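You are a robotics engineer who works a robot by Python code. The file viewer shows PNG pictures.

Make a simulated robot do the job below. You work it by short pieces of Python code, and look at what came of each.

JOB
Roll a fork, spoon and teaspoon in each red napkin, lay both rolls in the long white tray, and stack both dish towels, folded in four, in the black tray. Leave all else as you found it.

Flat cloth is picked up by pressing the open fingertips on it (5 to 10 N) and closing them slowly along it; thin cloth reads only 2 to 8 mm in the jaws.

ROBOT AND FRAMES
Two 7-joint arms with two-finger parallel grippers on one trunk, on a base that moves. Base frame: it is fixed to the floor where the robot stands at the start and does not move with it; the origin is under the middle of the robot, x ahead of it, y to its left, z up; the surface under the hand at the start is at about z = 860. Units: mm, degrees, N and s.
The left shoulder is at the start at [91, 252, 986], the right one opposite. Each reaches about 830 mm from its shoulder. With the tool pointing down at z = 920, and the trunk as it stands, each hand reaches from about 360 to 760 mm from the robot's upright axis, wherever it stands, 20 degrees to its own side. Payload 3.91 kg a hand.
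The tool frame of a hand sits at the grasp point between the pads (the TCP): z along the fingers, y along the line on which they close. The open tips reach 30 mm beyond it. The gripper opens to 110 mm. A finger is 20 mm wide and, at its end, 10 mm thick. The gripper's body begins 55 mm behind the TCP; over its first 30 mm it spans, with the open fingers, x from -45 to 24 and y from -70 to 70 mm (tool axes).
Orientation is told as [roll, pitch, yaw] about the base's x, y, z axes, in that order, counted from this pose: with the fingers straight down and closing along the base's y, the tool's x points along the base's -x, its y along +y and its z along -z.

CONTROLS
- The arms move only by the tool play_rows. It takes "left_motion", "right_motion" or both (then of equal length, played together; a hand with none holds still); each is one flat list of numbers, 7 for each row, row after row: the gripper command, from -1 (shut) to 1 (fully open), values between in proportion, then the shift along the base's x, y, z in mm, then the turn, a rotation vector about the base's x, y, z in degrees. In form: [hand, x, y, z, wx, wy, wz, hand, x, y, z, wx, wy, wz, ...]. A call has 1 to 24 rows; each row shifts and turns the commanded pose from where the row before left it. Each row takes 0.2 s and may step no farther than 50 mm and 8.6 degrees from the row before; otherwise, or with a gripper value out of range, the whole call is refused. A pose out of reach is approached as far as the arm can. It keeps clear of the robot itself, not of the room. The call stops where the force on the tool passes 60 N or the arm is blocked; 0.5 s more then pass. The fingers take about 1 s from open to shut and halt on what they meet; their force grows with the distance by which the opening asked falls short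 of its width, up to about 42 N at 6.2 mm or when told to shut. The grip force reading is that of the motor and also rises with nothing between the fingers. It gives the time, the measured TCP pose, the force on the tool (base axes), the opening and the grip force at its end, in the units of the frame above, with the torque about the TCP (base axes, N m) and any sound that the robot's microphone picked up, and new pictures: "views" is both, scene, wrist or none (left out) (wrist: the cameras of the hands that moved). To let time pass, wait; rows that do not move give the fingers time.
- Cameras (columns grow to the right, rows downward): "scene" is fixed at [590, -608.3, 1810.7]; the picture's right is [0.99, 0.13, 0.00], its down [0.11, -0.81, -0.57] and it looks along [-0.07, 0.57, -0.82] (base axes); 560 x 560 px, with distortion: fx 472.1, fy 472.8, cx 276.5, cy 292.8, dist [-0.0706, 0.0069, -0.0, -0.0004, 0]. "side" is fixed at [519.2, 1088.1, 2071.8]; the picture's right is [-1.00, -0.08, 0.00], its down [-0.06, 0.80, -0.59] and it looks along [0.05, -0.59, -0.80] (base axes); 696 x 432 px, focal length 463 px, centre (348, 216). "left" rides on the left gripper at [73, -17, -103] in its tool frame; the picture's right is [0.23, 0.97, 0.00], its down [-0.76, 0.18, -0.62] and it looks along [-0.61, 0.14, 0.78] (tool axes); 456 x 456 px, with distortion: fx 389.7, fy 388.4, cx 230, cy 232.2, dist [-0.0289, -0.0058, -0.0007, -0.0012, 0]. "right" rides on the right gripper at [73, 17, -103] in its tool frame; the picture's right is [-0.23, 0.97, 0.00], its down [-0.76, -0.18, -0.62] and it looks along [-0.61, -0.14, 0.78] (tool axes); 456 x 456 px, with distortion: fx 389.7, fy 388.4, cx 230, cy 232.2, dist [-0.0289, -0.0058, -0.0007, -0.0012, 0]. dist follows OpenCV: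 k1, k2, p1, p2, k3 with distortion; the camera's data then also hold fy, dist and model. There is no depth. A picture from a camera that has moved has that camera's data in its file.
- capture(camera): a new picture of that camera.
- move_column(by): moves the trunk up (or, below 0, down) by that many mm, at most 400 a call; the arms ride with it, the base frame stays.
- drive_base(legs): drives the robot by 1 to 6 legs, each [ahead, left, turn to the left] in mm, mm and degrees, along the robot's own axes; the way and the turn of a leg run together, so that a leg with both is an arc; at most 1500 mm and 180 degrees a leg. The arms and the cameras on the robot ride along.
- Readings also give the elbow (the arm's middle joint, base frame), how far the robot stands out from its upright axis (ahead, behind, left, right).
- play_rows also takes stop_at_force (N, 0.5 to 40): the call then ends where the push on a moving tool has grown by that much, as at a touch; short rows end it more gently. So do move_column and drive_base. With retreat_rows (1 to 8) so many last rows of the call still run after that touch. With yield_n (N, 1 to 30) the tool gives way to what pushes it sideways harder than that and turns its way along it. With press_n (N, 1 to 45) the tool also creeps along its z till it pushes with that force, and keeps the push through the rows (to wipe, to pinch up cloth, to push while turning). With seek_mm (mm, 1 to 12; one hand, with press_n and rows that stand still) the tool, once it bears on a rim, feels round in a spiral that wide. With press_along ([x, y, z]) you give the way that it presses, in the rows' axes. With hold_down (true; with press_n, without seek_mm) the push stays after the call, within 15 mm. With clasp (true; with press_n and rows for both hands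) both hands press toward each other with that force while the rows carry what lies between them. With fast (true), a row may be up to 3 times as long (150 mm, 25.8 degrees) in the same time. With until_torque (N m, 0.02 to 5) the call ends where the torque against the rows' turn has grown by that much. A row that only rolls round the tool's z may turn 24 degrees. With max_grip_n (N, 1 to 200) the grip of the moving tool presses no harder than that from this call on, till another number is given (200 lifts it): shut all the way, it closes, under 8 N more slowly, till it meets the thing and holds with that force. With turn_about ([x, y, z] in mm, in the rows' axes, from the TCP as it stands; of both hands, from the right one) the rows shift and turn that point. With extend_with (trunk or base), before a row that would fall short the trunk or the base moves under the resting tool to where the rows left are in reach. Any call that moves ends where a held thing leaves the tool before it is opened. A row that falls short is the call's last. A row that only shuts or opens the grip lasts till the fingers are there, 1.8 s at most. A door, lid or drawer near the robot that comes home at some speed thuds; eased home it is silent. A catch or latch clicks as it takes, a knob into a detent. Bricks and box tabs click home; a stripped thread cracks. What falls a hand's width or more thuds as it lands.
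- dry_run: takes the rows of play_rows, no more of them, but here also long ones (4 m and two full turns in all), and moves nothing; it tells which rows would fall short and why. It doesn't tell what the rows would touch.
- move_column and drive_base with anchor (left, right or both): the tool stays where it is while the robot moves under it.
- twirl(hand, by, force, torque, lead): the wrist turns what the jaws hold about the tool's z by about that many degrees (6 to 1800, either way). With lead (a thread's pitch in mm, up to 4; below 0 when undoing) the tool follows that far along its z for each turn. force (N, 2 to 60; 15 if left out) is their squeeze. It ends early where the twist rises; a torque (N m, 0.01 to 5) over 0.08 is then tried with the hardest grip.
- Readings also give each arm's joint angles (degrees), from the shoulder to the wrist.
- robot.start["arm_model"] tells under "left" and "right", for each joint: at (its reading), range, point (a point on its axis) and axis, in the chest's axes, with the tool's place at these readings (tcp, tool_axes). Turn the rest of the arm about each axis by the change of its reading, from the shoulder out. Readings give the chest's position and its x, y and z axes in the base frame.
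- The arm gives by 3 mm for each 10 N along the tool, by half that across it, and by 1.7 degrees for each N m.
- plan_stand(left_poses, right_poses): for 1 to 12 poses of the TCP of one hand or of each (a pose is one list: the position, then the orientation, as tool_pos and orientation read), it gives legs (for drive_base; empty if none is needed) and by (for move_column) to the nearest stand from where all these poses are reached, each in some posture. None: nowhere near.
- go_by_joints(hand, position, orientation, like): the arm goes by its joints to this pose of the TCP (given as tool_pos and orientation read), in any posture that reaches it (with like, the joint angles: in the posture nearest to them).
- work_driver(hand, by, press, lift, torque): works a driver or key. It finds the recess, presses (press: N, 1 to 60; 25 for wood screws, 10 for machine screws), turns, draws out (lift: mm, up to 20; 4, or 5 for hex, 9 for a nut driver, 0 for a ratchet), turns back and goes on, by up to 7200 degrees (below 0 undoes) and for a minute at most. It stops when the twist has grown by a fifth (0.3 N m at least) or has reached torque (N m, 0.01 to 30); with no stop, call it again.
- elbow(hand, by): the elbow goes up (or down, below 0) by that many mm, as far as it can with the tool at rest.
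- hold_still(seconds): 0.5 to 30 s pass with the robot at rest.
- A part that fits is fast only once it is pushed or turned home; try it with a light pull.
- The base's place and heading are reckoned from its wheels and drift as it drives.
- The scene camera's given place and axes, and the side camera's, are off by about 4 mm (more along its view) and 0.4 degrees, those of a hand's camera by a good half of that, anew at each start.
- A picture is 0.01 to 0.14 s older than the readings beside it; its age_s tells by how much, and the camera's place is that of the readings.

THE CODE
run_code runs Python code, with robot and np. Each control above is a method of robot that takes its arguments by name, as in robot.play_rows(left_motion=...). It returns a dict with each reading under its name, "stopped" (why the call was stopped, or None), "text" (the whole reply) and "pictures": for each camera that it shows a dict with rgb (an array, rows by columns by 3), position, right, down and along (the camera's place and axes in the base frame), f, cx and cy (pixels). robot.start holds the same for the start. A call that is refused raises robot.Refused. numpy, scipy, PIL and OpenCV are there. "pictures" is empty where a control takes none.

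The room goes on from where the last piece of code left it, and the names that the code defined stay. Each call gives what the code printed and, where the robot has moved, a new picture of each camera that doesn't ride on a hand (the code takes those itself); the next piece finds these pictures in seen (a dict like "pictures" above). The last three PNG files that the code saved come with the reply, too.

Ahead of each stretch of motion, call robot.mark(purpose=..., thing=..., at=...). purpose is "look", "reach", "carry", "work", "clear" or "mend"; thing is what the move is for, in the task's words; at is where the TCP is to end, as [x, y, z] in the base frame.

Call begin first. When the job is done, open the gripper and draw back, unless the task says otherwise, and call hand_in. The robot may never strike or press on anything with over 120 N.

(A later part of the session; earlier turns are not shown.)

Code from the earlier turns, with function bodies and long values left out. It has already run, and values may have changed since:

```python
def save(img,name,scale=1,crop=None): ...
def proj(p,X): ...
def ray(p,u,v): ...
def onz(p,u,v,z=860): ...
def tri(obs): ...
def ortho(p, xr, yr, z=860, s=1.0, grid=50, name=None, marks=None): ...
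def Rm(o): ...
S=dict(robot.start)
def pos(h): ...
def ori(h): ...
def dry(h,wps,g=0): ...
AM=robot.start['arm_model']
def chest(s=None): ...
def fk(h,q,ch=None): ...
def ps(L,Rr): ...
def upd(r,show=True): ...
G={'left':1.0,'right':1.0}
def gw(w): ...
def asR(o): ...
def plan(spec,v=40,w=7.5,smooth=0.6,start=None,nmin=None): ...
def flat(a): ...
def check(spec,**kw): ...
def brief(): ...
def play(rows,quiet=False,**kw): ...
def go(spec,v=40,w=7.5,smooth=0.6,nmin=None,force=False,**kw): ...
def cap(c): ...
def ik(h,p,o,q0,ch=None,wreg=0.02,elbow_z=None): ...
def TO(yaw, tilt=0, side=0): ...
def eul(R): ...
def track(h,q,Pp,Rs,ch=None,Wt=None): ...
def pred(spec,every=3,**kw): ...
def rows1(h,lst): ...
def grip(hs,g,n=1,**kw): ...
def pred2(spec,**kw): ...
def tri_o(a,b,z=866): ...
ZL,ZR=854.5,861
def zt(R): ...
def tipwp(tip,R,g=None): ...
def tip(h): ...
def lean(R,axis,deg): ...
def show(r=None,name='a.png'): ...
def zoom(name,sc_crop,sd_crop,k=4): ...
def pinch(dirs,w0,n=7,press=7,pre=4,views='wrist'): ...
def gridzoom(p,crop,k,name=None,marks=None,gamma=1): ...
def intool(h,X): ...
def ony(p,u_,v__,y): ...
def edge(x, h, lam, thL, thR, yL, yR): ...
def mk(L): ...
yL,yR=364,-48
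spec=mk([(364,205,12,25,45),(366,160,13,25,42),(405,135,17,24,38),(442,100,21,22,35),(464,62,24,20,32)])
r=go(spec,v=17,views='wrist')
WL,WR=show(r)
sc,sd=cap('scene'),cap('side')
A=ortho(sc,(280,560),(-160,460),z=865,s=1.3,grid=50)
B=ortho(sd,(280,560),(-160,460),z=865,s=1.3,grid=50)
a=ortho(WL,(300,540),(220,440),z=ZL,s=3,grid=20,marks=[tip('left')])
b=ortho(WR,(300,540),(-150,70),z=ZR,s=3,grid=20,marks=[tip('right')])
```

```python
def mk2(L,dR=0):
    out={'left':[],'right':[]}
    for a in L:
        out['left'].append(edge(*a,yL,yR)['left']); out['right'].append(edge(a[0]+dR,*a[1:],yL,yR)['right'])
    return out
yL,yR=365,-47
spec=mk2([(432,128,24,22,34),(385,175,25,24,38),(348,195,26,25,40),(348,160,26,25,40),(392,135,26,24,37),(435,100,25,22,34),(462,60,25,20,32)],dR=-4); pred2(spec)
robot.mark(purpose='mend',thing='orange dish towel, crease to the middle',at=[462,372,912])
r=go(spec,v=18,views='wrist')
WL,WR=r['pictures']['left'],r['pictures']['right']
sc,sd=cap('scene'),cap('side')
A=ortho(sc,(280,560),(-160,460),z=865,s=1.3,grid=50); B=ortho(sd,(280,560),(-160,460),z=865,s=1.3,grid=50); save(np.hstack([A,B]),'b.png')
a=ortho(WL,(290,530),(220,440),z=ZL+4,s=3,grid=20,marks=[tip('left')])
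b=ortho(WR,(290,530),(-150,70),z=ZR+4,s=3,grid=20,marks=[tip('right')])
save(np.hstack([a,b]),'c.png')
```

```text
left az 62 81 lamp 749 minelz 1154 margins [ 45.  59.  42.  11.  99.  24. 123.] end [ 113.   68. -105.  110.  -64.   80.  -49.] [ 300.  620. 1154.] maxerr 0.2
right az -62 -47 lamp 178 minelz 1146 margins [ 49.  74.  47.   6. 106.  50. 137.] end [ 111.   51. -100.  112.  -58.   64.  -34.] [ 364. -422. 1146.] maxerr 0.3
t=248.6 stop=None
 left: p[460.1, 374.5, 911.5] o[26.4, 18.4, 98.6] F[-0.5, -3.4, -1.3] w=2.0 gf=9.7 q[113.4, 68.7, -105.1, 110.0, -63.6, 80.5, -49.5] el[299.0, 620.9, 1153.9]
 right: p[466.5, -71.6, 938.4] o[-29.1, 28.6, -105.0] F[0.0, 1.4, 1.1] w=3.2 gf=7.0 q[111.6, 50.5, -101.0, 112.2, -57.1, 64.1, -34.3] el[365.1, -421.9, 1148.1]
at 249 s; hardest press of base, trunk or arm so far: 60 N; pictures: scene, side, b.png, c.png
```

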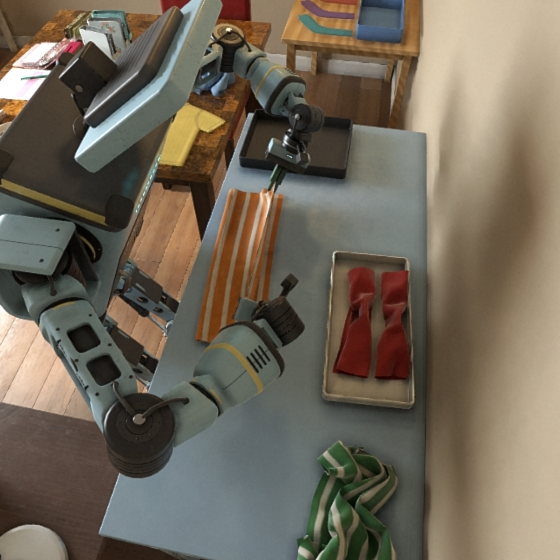

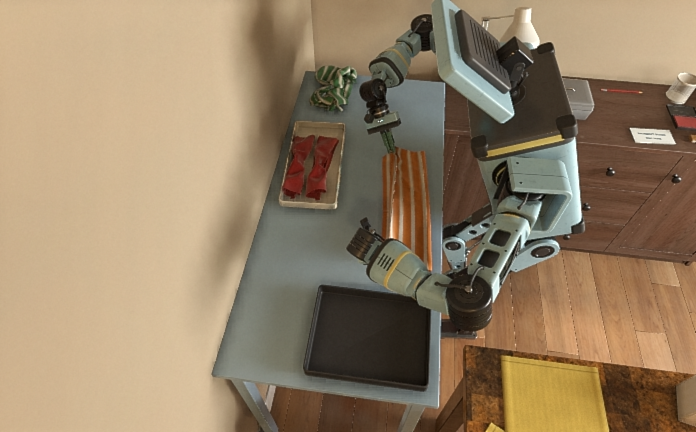

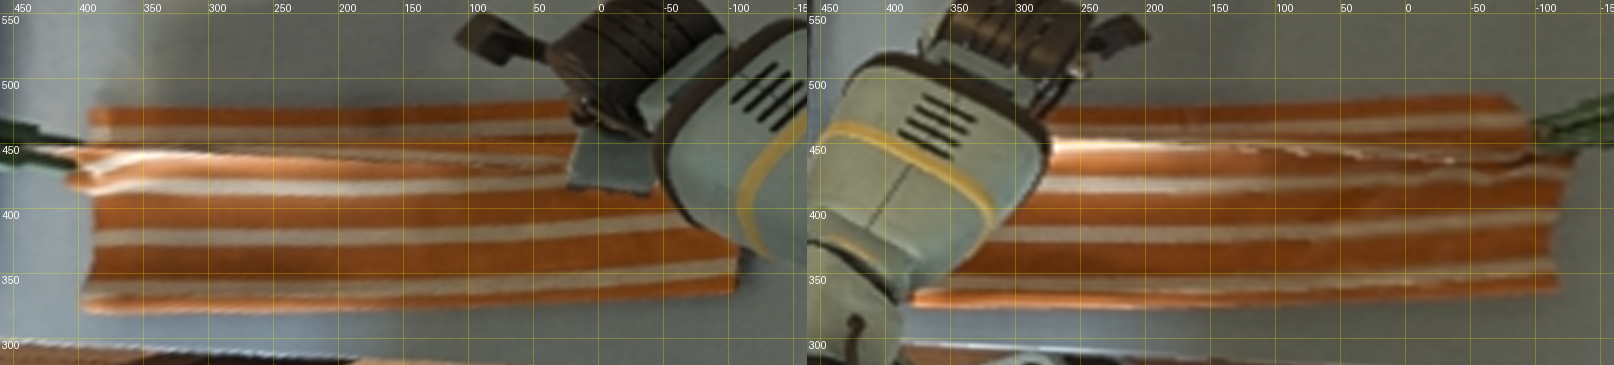

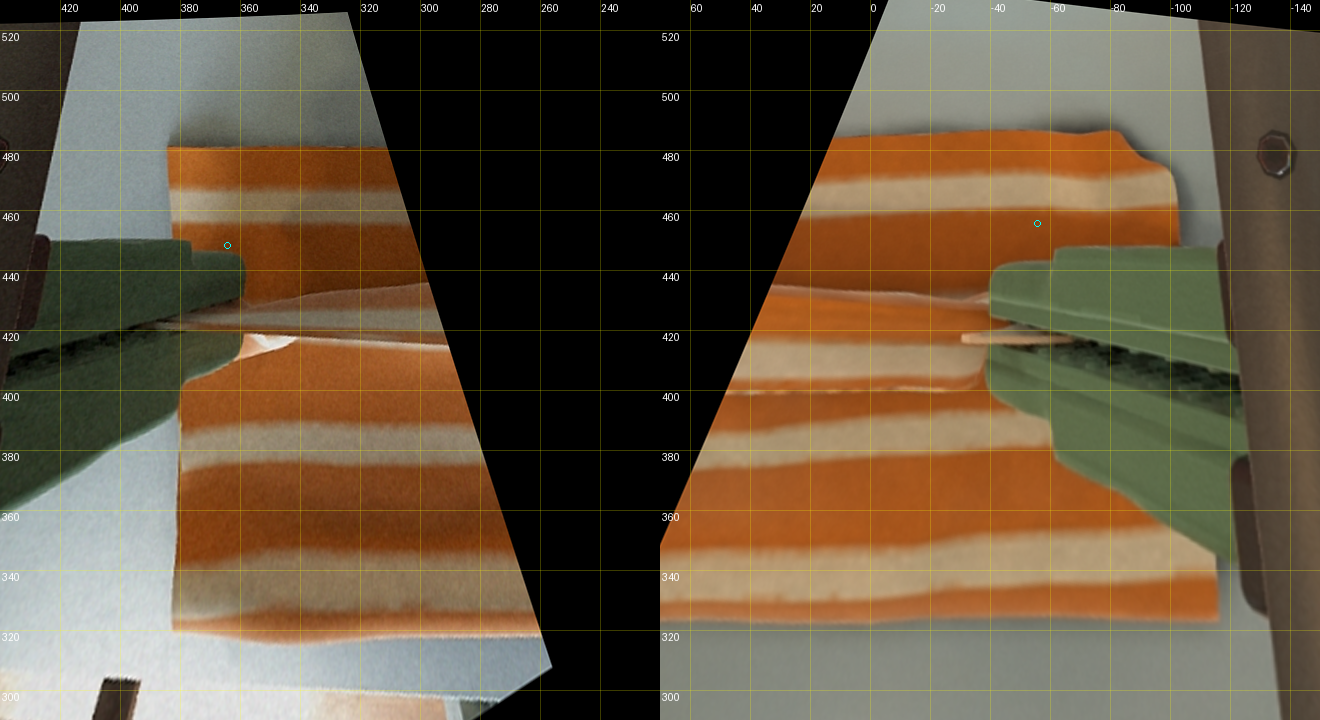

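```python
robot.mark(purpose='work',thing='orange dish towel, fold in half',at=[476,372,893])
spec={'left':[edge(477,41,26,18,30,366,-47)['left']],'right':[edge(497,20,25,18,30,366,-50)['right']]}
r=go(spec,v=12,views='wrist',quiet=True); show(r,'c.png')
r=play({h:np.array([[gw(12),0,0,0,0,0,0],[gw(22),0,0,0,0,0,0]]) for h in G})
robot.mark(purpose='clear',thing='orange dish towel',at=[450,300,1000])
pl,pr=pos('left'),pos('right')
spec={'left':[(pl+[32,6,6],None),(pl+[50,10,60],TO(95,-10)),([470,330,1010],TO(130,0),gw(40))],
      'right':[(pr+[26,-26,4],None),(pr+[42,-45,55],TO(-95,-15)),([600,-230,1030],TO(-95,0),gw(40))]}
pred2(spec)
r=go(spec,v=[12,22,35],views='wrist')
WL,WR=show(r)
sc,sd=cap('scene'),cap('side')
A=ortho(sc,(280,560),(-160,460),z=867,s=1.3,grid=50); B=ortho(sd,(280,560),(-160,460),z=867,s=1.3,grid=50); save(np.hstack([A,B]),'b.png')
```

```text
{'left_mean force': [-0.5, -0.29, -1.37], 'right_mean force': [-0.14, -1.62, 1.13]}
t=256.5 stop=None
 left: p[475.5, 374.8, 892.8] o[27.1, 16.1, 98.3] F[-1.1, -0.1, 1.0] w=22.0 gf=0.2 q[111.5, 64.7, -105.6, 105.1, -64.9, 81.0, -50.2] el[319.0, 610.0, 1147.8]
 right: p[506.1, -73.1, 899.9] o[-28.0, 26.8, -103.6] F[-0.1, -1.8, 1.1] w=22.2 gf=0.1 q[107.9, 44.8, -101.3, 100.9, -58.3, 66.3, -40.1] el[386.0, -398.1, 1130.1]
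left az 56 63 lamp 750 minelz 1148 margins [ 40.  78.  41.  14.  78.  27. 120.] end [ 130.   62. -101.  130.  -82.   88.   18.] [ 325.  603. 1207.] maxerr 0.2
right az -47 -41 lamp 219 minelz 1130 margins [ 38.  68.  41.  34.  83.  28. 128.] end [ 132.   50. -106.   97.  -79.   87.  -41.] [ 357. -420. 1229.] maxerr 0.2
t=259.9 stop=None
 left: p[470.7, 331.1, 1009.3] o[0.0, -0.1, 130.0] F[-0.2, 0.1, -0.1] w=41.0 gf=0.2 q[128.7, 62.6, -99.7, 129.6, -82.7, 88.4, 17.5] el[325.9, 602.8, 1204.1]
 right: p[599.5, -231.6, 1031.3] o[-0.1, 0.1, -94.8] F[0.1, 0.0, 0.6] w=40.2 gf=0.1 q[131.3, 50.5, -104.2, 96.6, -79.1, 88.1, -41.7] el[356.9, -421.8, 1226.0]
at 260 s; hardest press of base, trunk or arm so far: 60 N; pictures: scene, side, c.png, a.png, b.png
```

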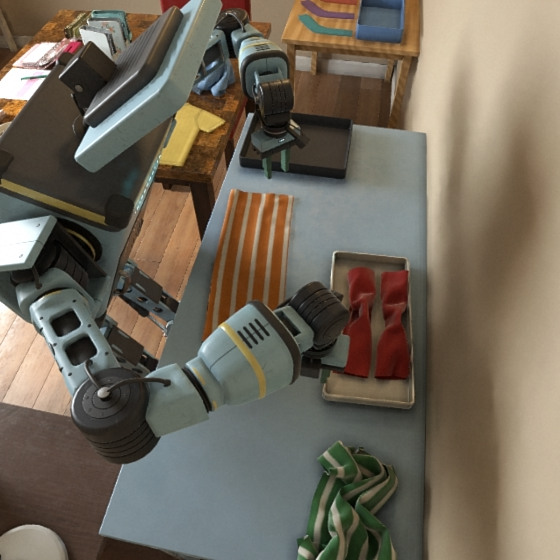

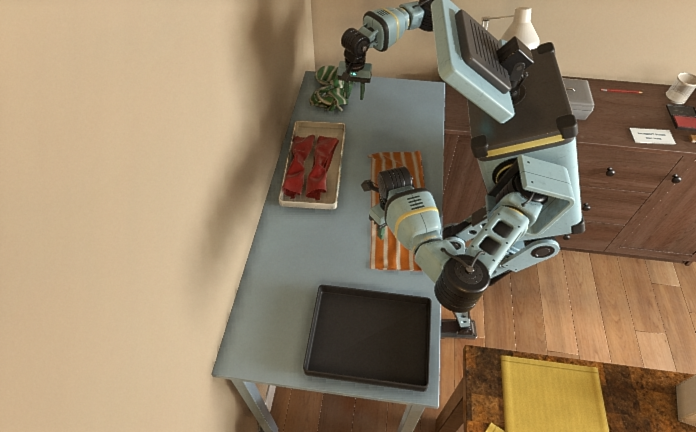

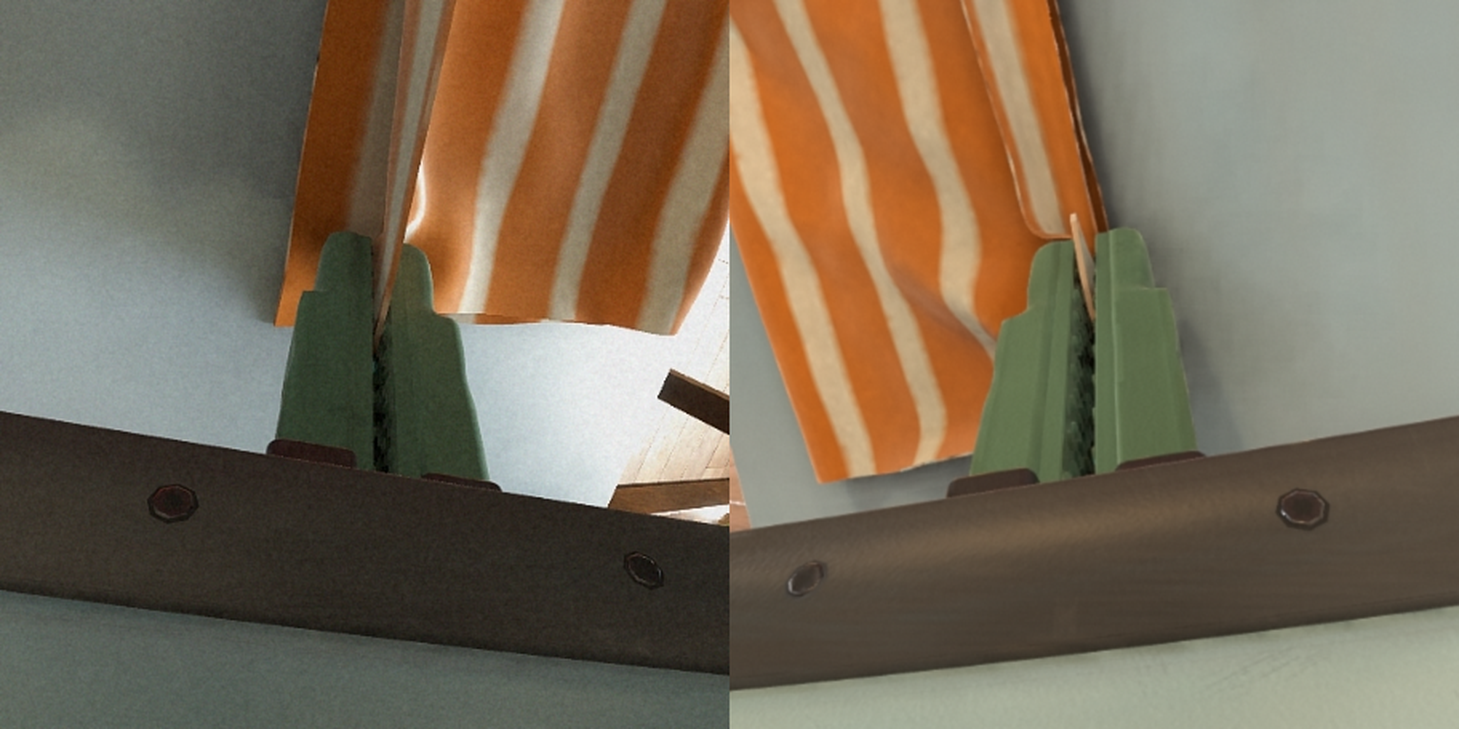

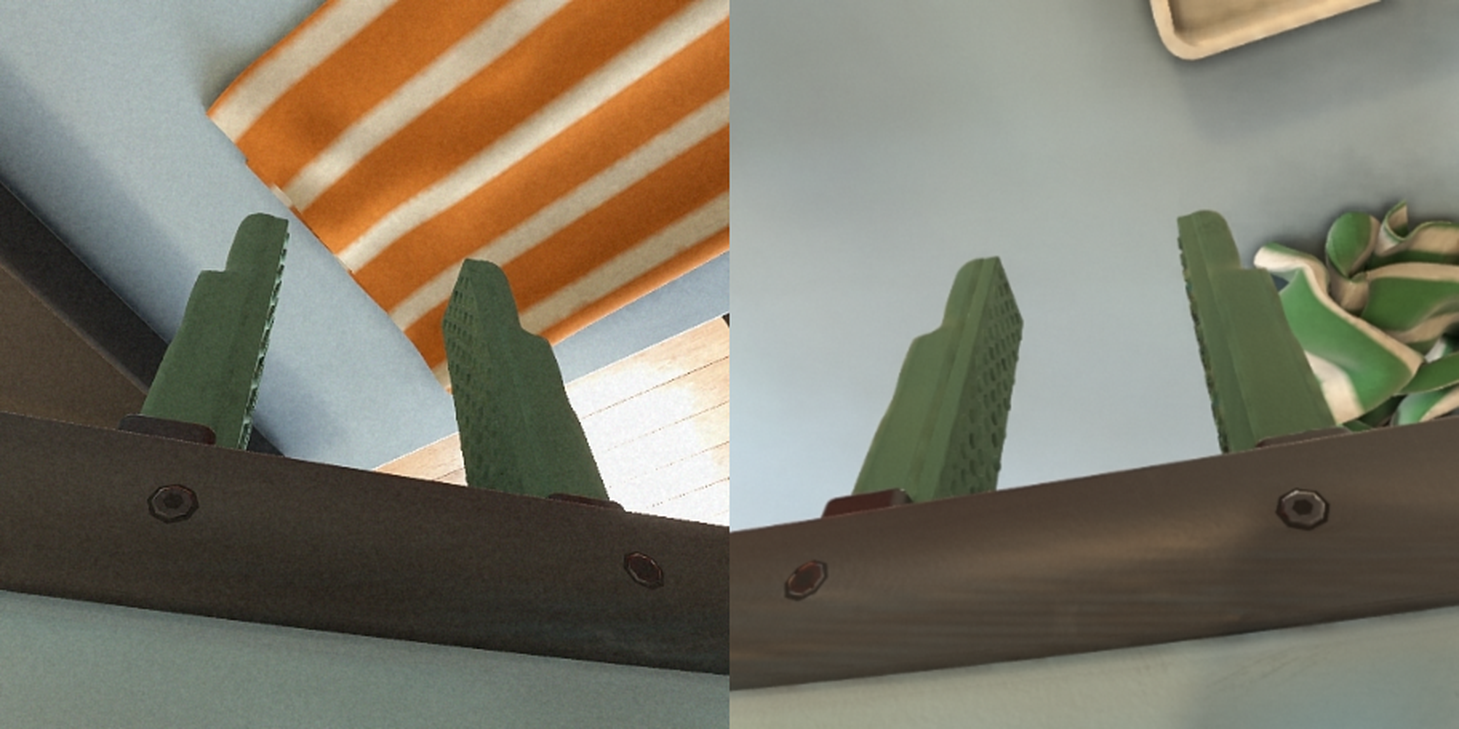

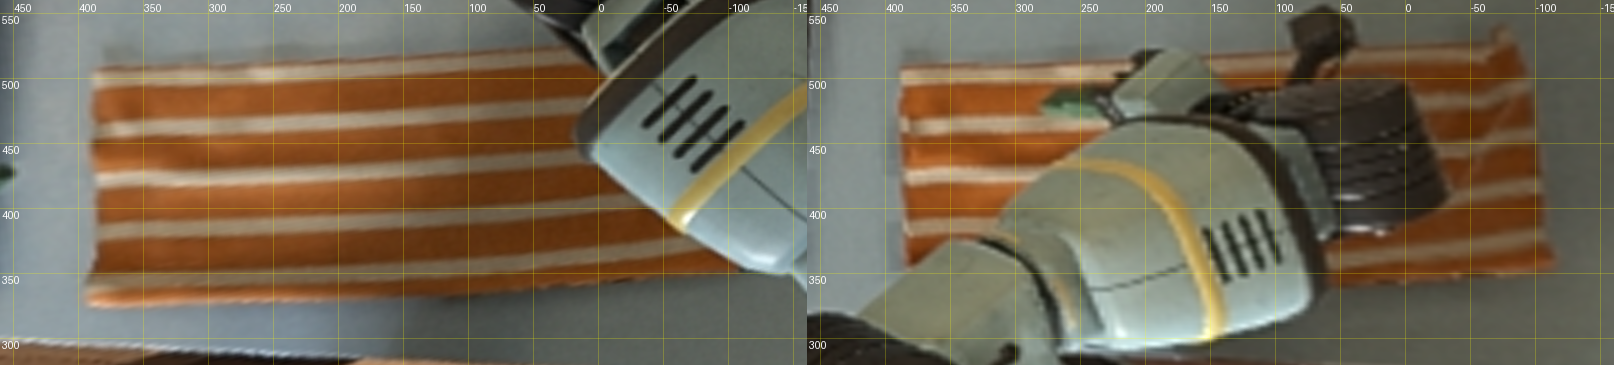

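```python
A=gridzoom(sd,(362,140,432,180),14); save(A,'a.png')
gridzoom(WL,(100,30,330,270),4,'b.png');
ortho(WL,(300,540),(280,420),z=ZL+4,s=4,grid=20,name='c.png');
```

```text
at 260 s; hardest press of base, trunk or arm so far: 60 N; pictures: a.png, b.png, c.png
```

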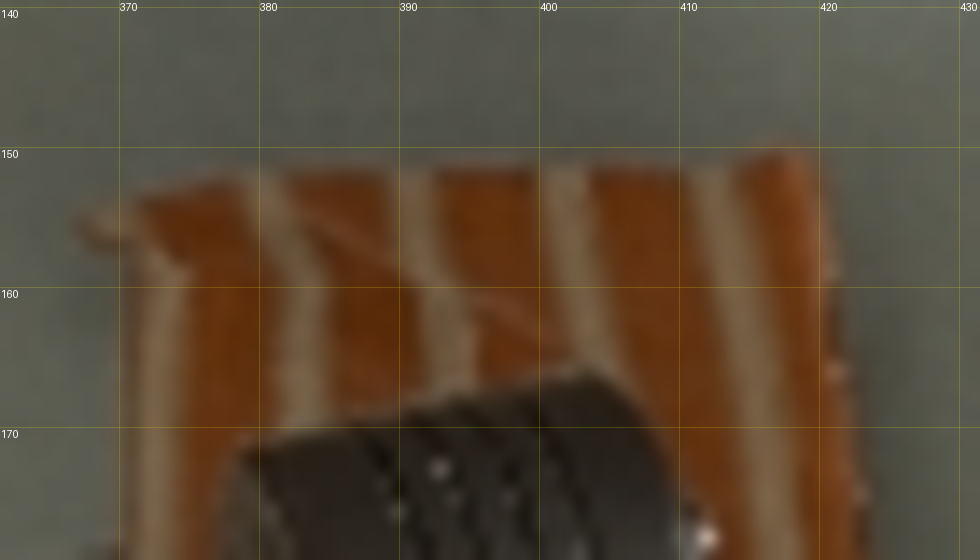

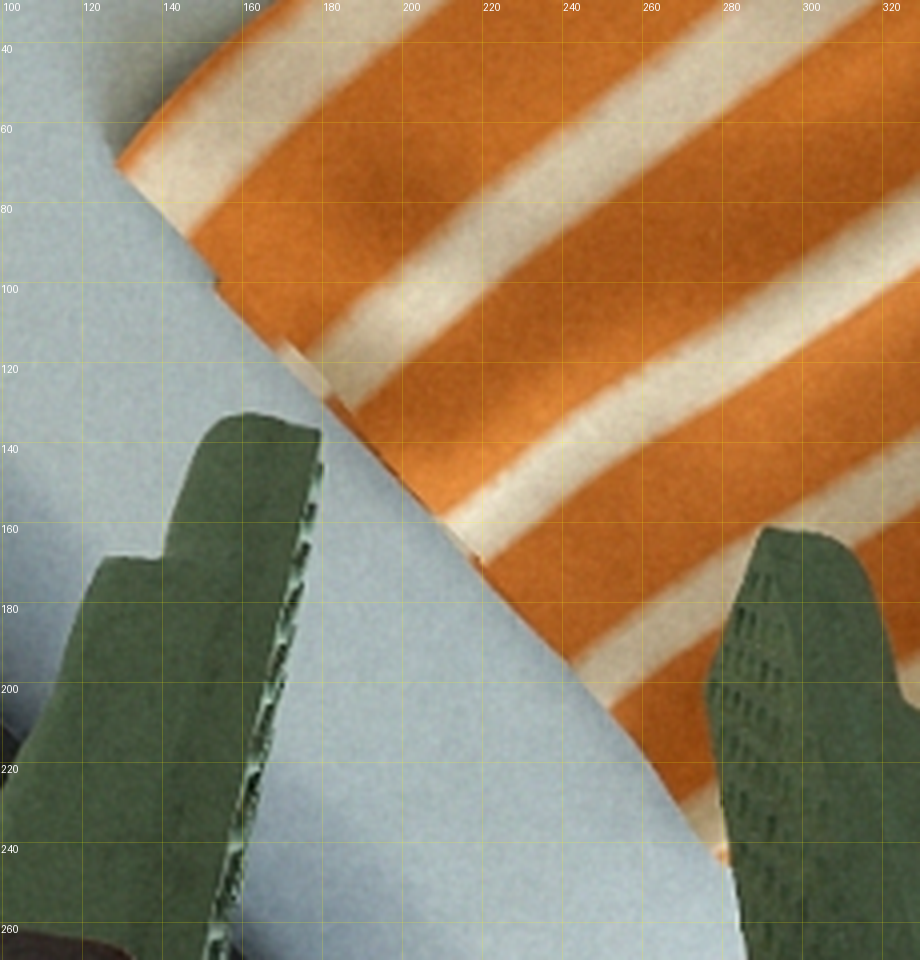

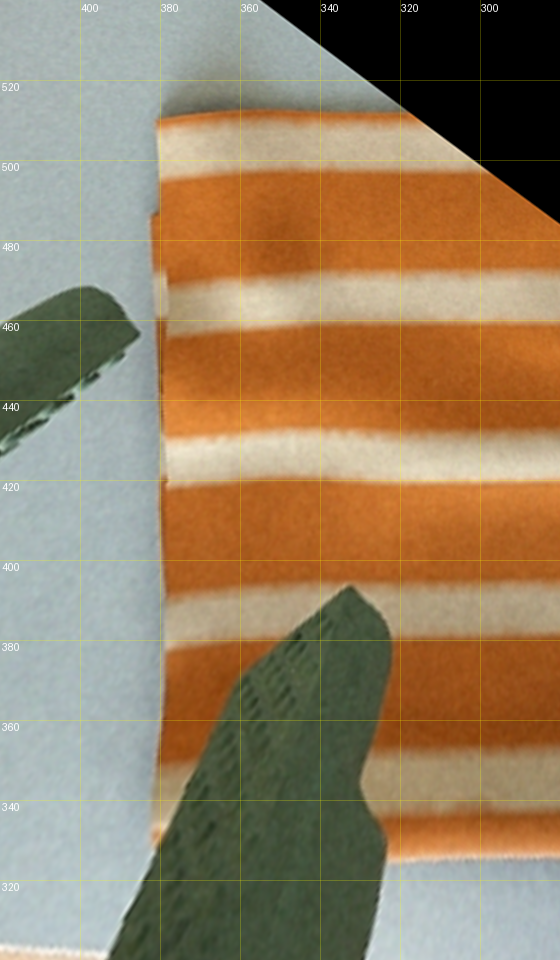

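```python
ps=cap('scene'); pd=cap('side')
brief()
```

```text
t=259.9 stop=None
 left: p[470.7, 331.1, 1009.3] o[0.0, -0.1, 130.0] F[-0.2, 0.1, -0.1] w=41.0 gf=0.2 q[128.7, 62.6, -99.7, 129.6, -82.7, 88.4, 17.5] el[325.9, 602.8, 1204.1]
 right: p[599.5, -231.6, 1031.3] o[-0.1, 0.1, -94.8] F[0.1, 0.0, 0.6] w=40.2 gf=0.1 q[131.3, 50.5, -104.2, 96.6, -79.1, 88.1, -41.7] el[356.9, -421.8, 1226.0]
at 260 s; hardest press of base, trunk or arm so far: 60 N; pictures: none, as the robot has not moved
```

```python
save(ps['rgb'],'s.png',1.8)
a=ortho(ps,(200,900),(-600,800),z=858,s=1.0,name='o1.png')
b=ortho(pd,(200,900),(-600,800),z=858,s=1.0,name='o2.png')
```

```text
at 260 s; hardest press of base, trunk or arm so far: 60 N; pictures: s.png, o1.png, o2.png
```

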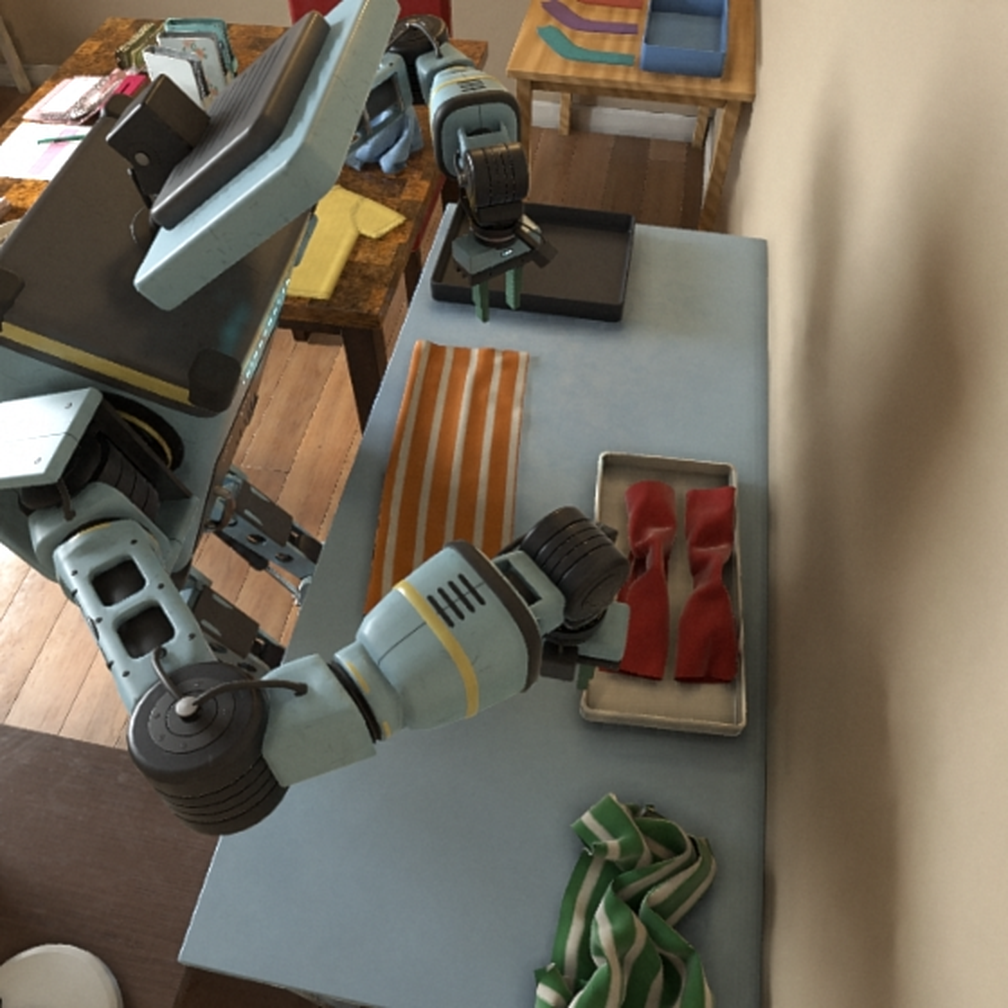

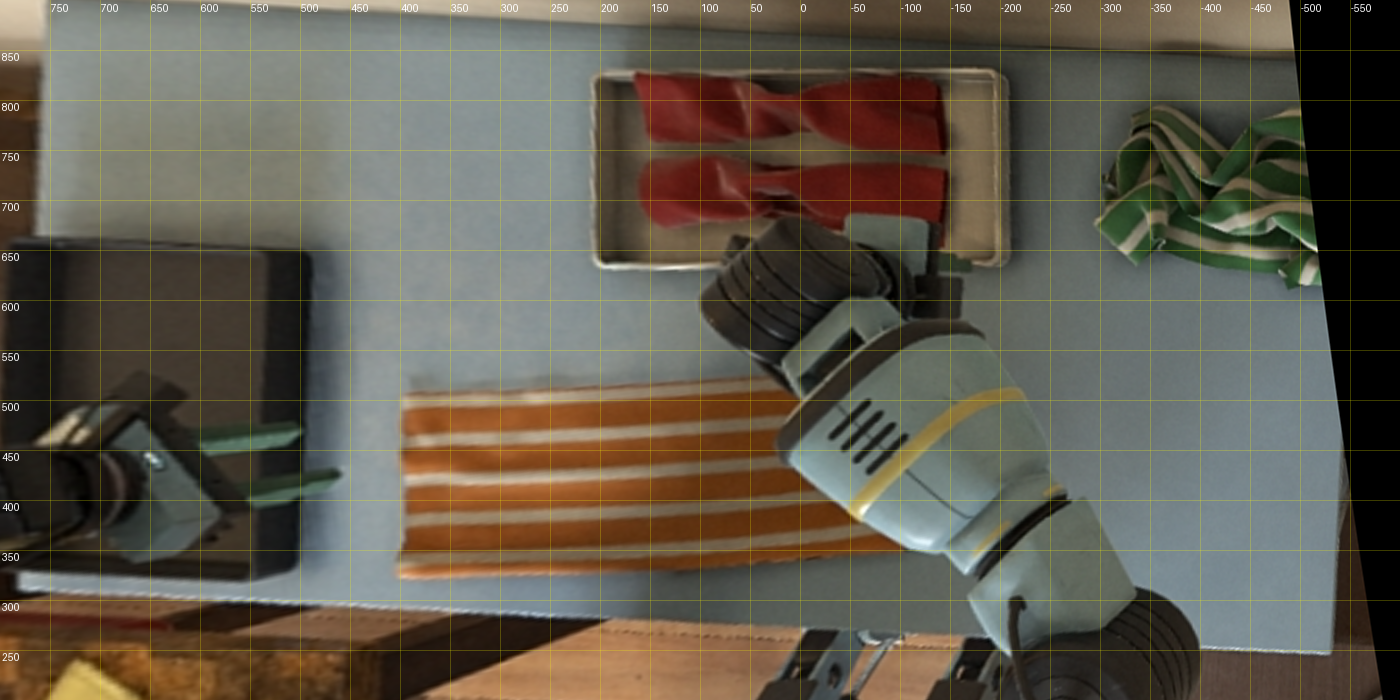

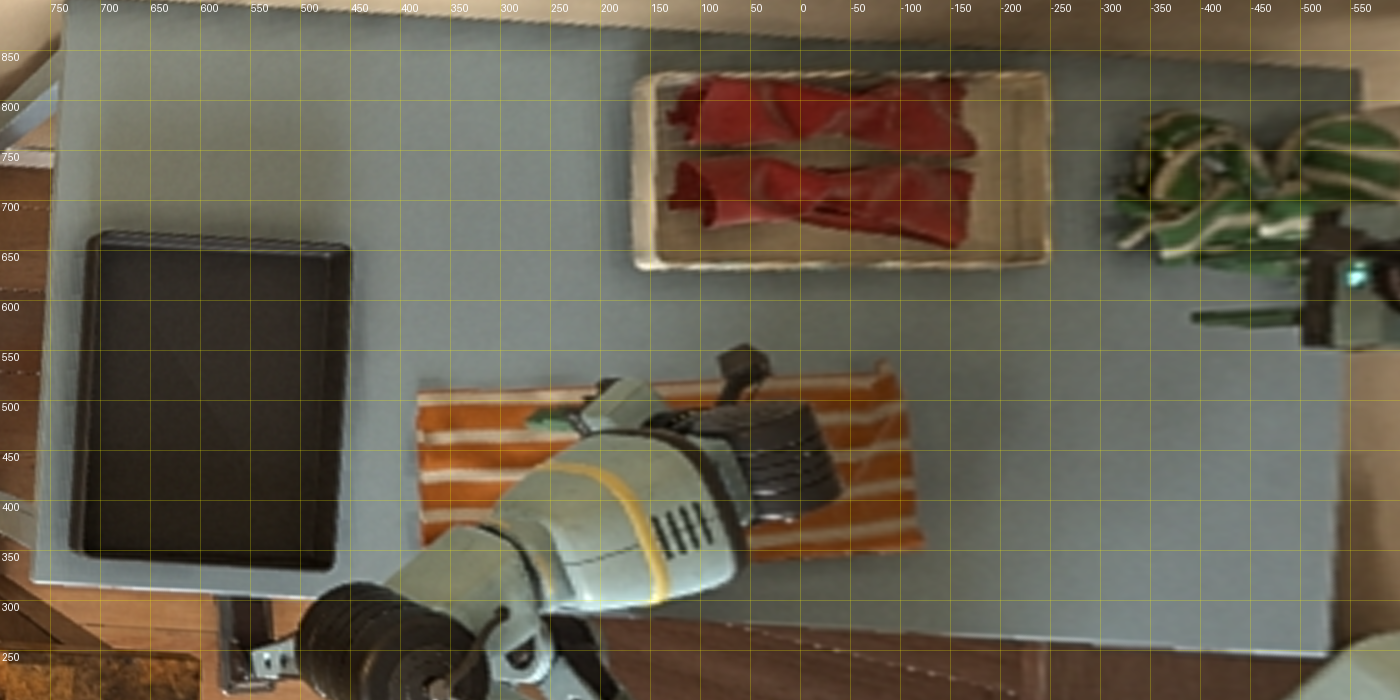

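```python
WL,WR=show()
a=ortho(WL,(280,620),(-200,480),z=858,s=1.5,name='o1.png')
b=ortho(WR,(280,620),(-200,480),z=864,s=1.5,name='o2.png')
for h in G: print(h, AM[h]['range'])
print({k:v for k,v in S.items() if k not in ('pictures','text')})
```

```text
left [[-66.0, 170.0], [-23.0, 147.0], [-147.0, 147.0], [2.0, 144.0], [-164.0, 164.0], [-115.0, 115.0], [-172.0, 172.0]]
right [[-66.0, 170.0], [-23.0, 147.0], [-147.0, 147.0], [2.0, 144.0], [-164.0, 164.0], [-115.0, 115.0], [-172.0, 172.0]]
{'stopped': None, 'clock': 259.9, 'left_tool_pos': [470.7, 331.1, 1009.3], 'left_orientation': [0.0, -0.1, 130.0], 'left_wrist_force': [-0.2, 0.1, -0.1], 'left_moment': [-0.03, -0.03, 0.0], 'left_gripper_width': 41.0, 'left_gripper_force': 0.2, 'left_joint angles': [128.7, 62.6, -99.7, 129.6, -82.7, 88.4, 17.5], 'left_elbow': [325.9, 602.8, 1204.1], 'right_tool_pos': [599.5, -231.6, 1031.3], 'right_orientation': [-0.1, 0.1, -94.8], 'right_wrist_force': [0.1, 0.0, 0.6], 'right_moment': [0.0, 0.02, -0.01], 'right_gripper_width': 40.2, 'right_gripper_force': 0.1, 'right_joint angles': [131.3, 50.5, -104.2, 96.6, -79.1, 88.1, -41.7], 'right_elbow': [356.9, -421.8, 1226.0], 'trunk travel left (down, up)': [-425.0, 90.0], 'robot x, y, heading': [85.2, 74.3, -1.1], 'stands out': [580.0, 280.0, 600.0, 570.0], 'chest position': [122.4, 73.2, 1172.0], 'chest axes': [[0.9128, -0.0175, -0.4081], [0.0192, 0.9998, 0.0], [0.408, -0.0078, 0.9129]], 'arm_model': {'left': {'at': [21.05, 118.36, 44.02, 114.58, -53.37, 99.88, -137.15], 'range': [[-66.0, 170.0], [-23.0, 147.0], [-147.0, 147.0], [2.0, 144.0], [-164.0, 164.0], [-115.0, 115.0], [-172.0, 172.0]], 'point': [[20.0, 182.0, 0.0], [20.0, 252.0, 0.0], [3.0, 339.9, 44.3], [-23.2, 535.0, 172.4], [25.1, 489.4, 250.8], [125.7, 350.2, 369.8], [158.2,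 349.9, 325.4]], 'axis': [[0.0, -1.0, 0.0], [0.9332, 0.0, 0.3592], [0.1706, -0.88, -0.4433], [0.8758, 0.3416, -0.341], [-0.4815, 0.6662, -0.5695], [0.5488, 0.7358, 0.3967], [-0.5906, 0.0054, 0.8069]], 'slides': [False, False, False, False, False, False, False], 'tcp': [237.9, 349.2, 216.5], 'tool_axes': [[-0.807, -0.0041, -0.5906], [-0.0001, 1.0, -0.0068], [0.5906, -0.0054, -0.8069]]}, 'right': {'at': [155.06, 9.35, -89.86, 72.74, -64.13, 102.43, -113.72], 'range': [[-66.0, 170.0], [-23.0, 147.0], [-147.0, 147.0], [2.0, 144.0], [-164.0, 164.0], [-115.0, 115.0], [-172.0, 172.0]], 'point': [[20.0, -182.0, 0.0], [20.0, -252.0, 0.0], [61.5, -268.2, 89.3], [160.5, -276.5, 302.2], [190.2, -202.0, 366.5], [229.2, -15.2, 451.5], [261.9, -15.2, 407.4]], 'axis': [[0.0, -1.0, 0.0], [0.9067, 0.0, -0.4217], [0.4161, -0.1624, 0.8947], [-0.9069, -0.0024, 0.4214], [0.1868, 0.8941, 0.407], [-0.7356, 0.4019, -0.5453], [0.5957, 0.0005, -0.8032]], 'slides': [False, False, False, False, False, False, False], 'tcp': [342.4, -15.1, 298.9], 'tool_axes': [[-0.8032, -0.0004, -0.5957], [-0.0007, 1.0, 0.0002], [0.5957, 0.0005, -0.8032]]}}, "right joints allow a turn about the tool's z of": [220.0, -130.0], 'the right upper arm leant on something, up to 60 N': '', 'hardest press of base, trunk or arm so far': '60 N', 'stops so far': 2, 'stopped in row 14 (right hand)': 'the arm was blocked (upper arm on something outside); the commanded pose is now the measured one', 'stopped in row 1 (right hand)': 'the arm was blocked (upper arm on something outside); the commanded pose is now the measured one', 'the right upper arm leant on something, up to 56 N': '', 'stopped in row 5 (right hand)': "the force on the tool changed by as much as was asked; the commanded pose now lies on the row's line, as far along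 as the tool got", 'left_mean force': [-0.5, -0.29, -1.37], 'right_mean force': [-0.14, -1.62, 1.13], "left joints allow a turn about the tool's z of": [190.0, -150.0], 'stopped in row 5 (left hand)': "the force on the tool changed by as much as was asked; the commanded pose now lies on the row's line, as far along as the tool got", 'stopped in row 4 (left hand)': "the force on the tool changed by as much as was asked; the commanded pose now lies on the row's line, as far along as the tool got", 'stopped in row 4 (right hand)': "the force on the tool changed by as much as was asked; the commanded pose now lies on the row's line, as far along as the tool got"}
at 260 s; hardest press of base, trunk or arm so far: 60 N; pictures: a.png, o1.png, o2.png
```

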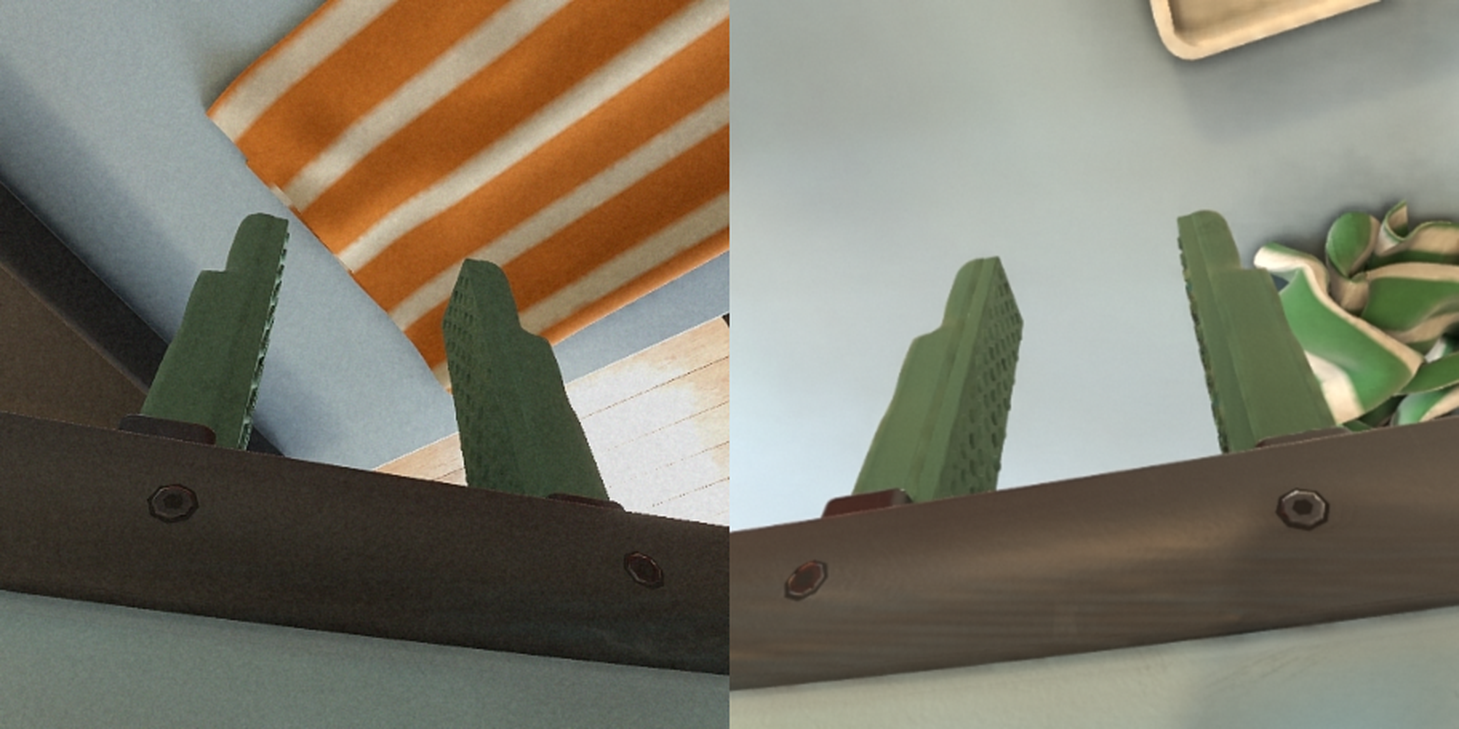

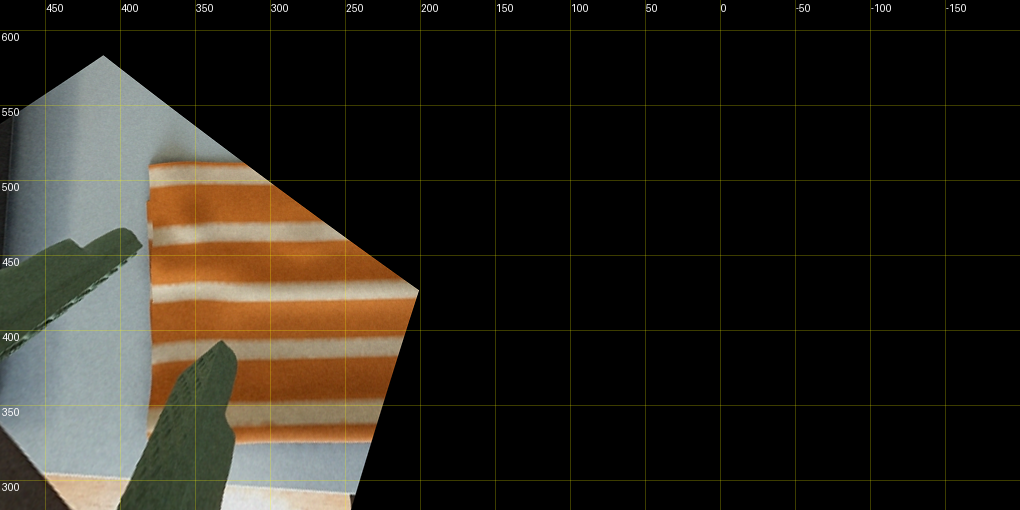

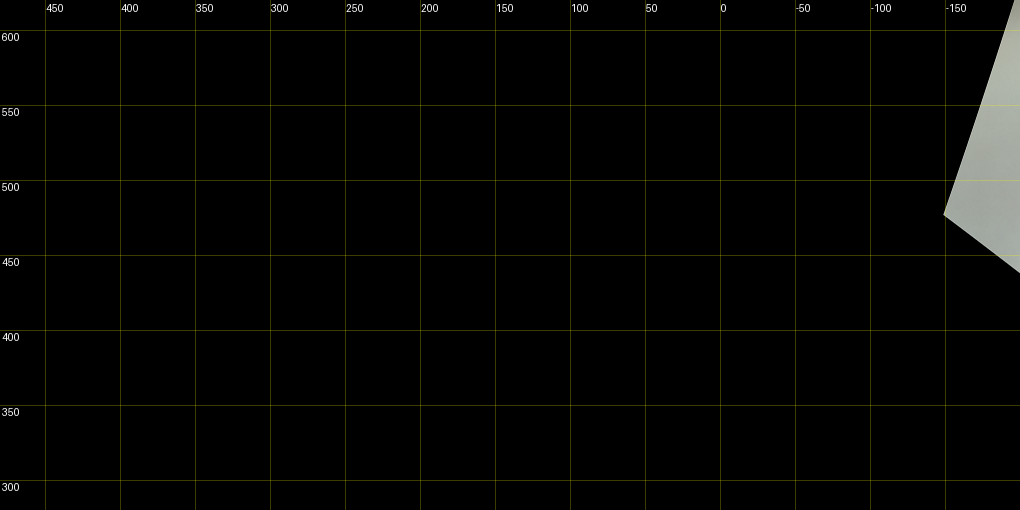

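```python
save(pd['rgb'],'d.png',2.2)
gridzoom(pd,(270,130,420,300),7,'g1.png',gamma=0.55)
gridzoom(ps,(225,100,365,190),8,'g2.png',gamma=0.55)
print({k:robot.start[k] for k in robot.start if k in('stands out','robot x, y, heading')})
```

```text
{'robot x, y, heading': [-3.2, -1.4, 0.3], 'stands out': [580.0, 320.0, 610.0, 340.0]}
at 260 s; hardest press of base, trunk or arm so far: 60 N; pictures: d.png, g1.png, g2.png
```

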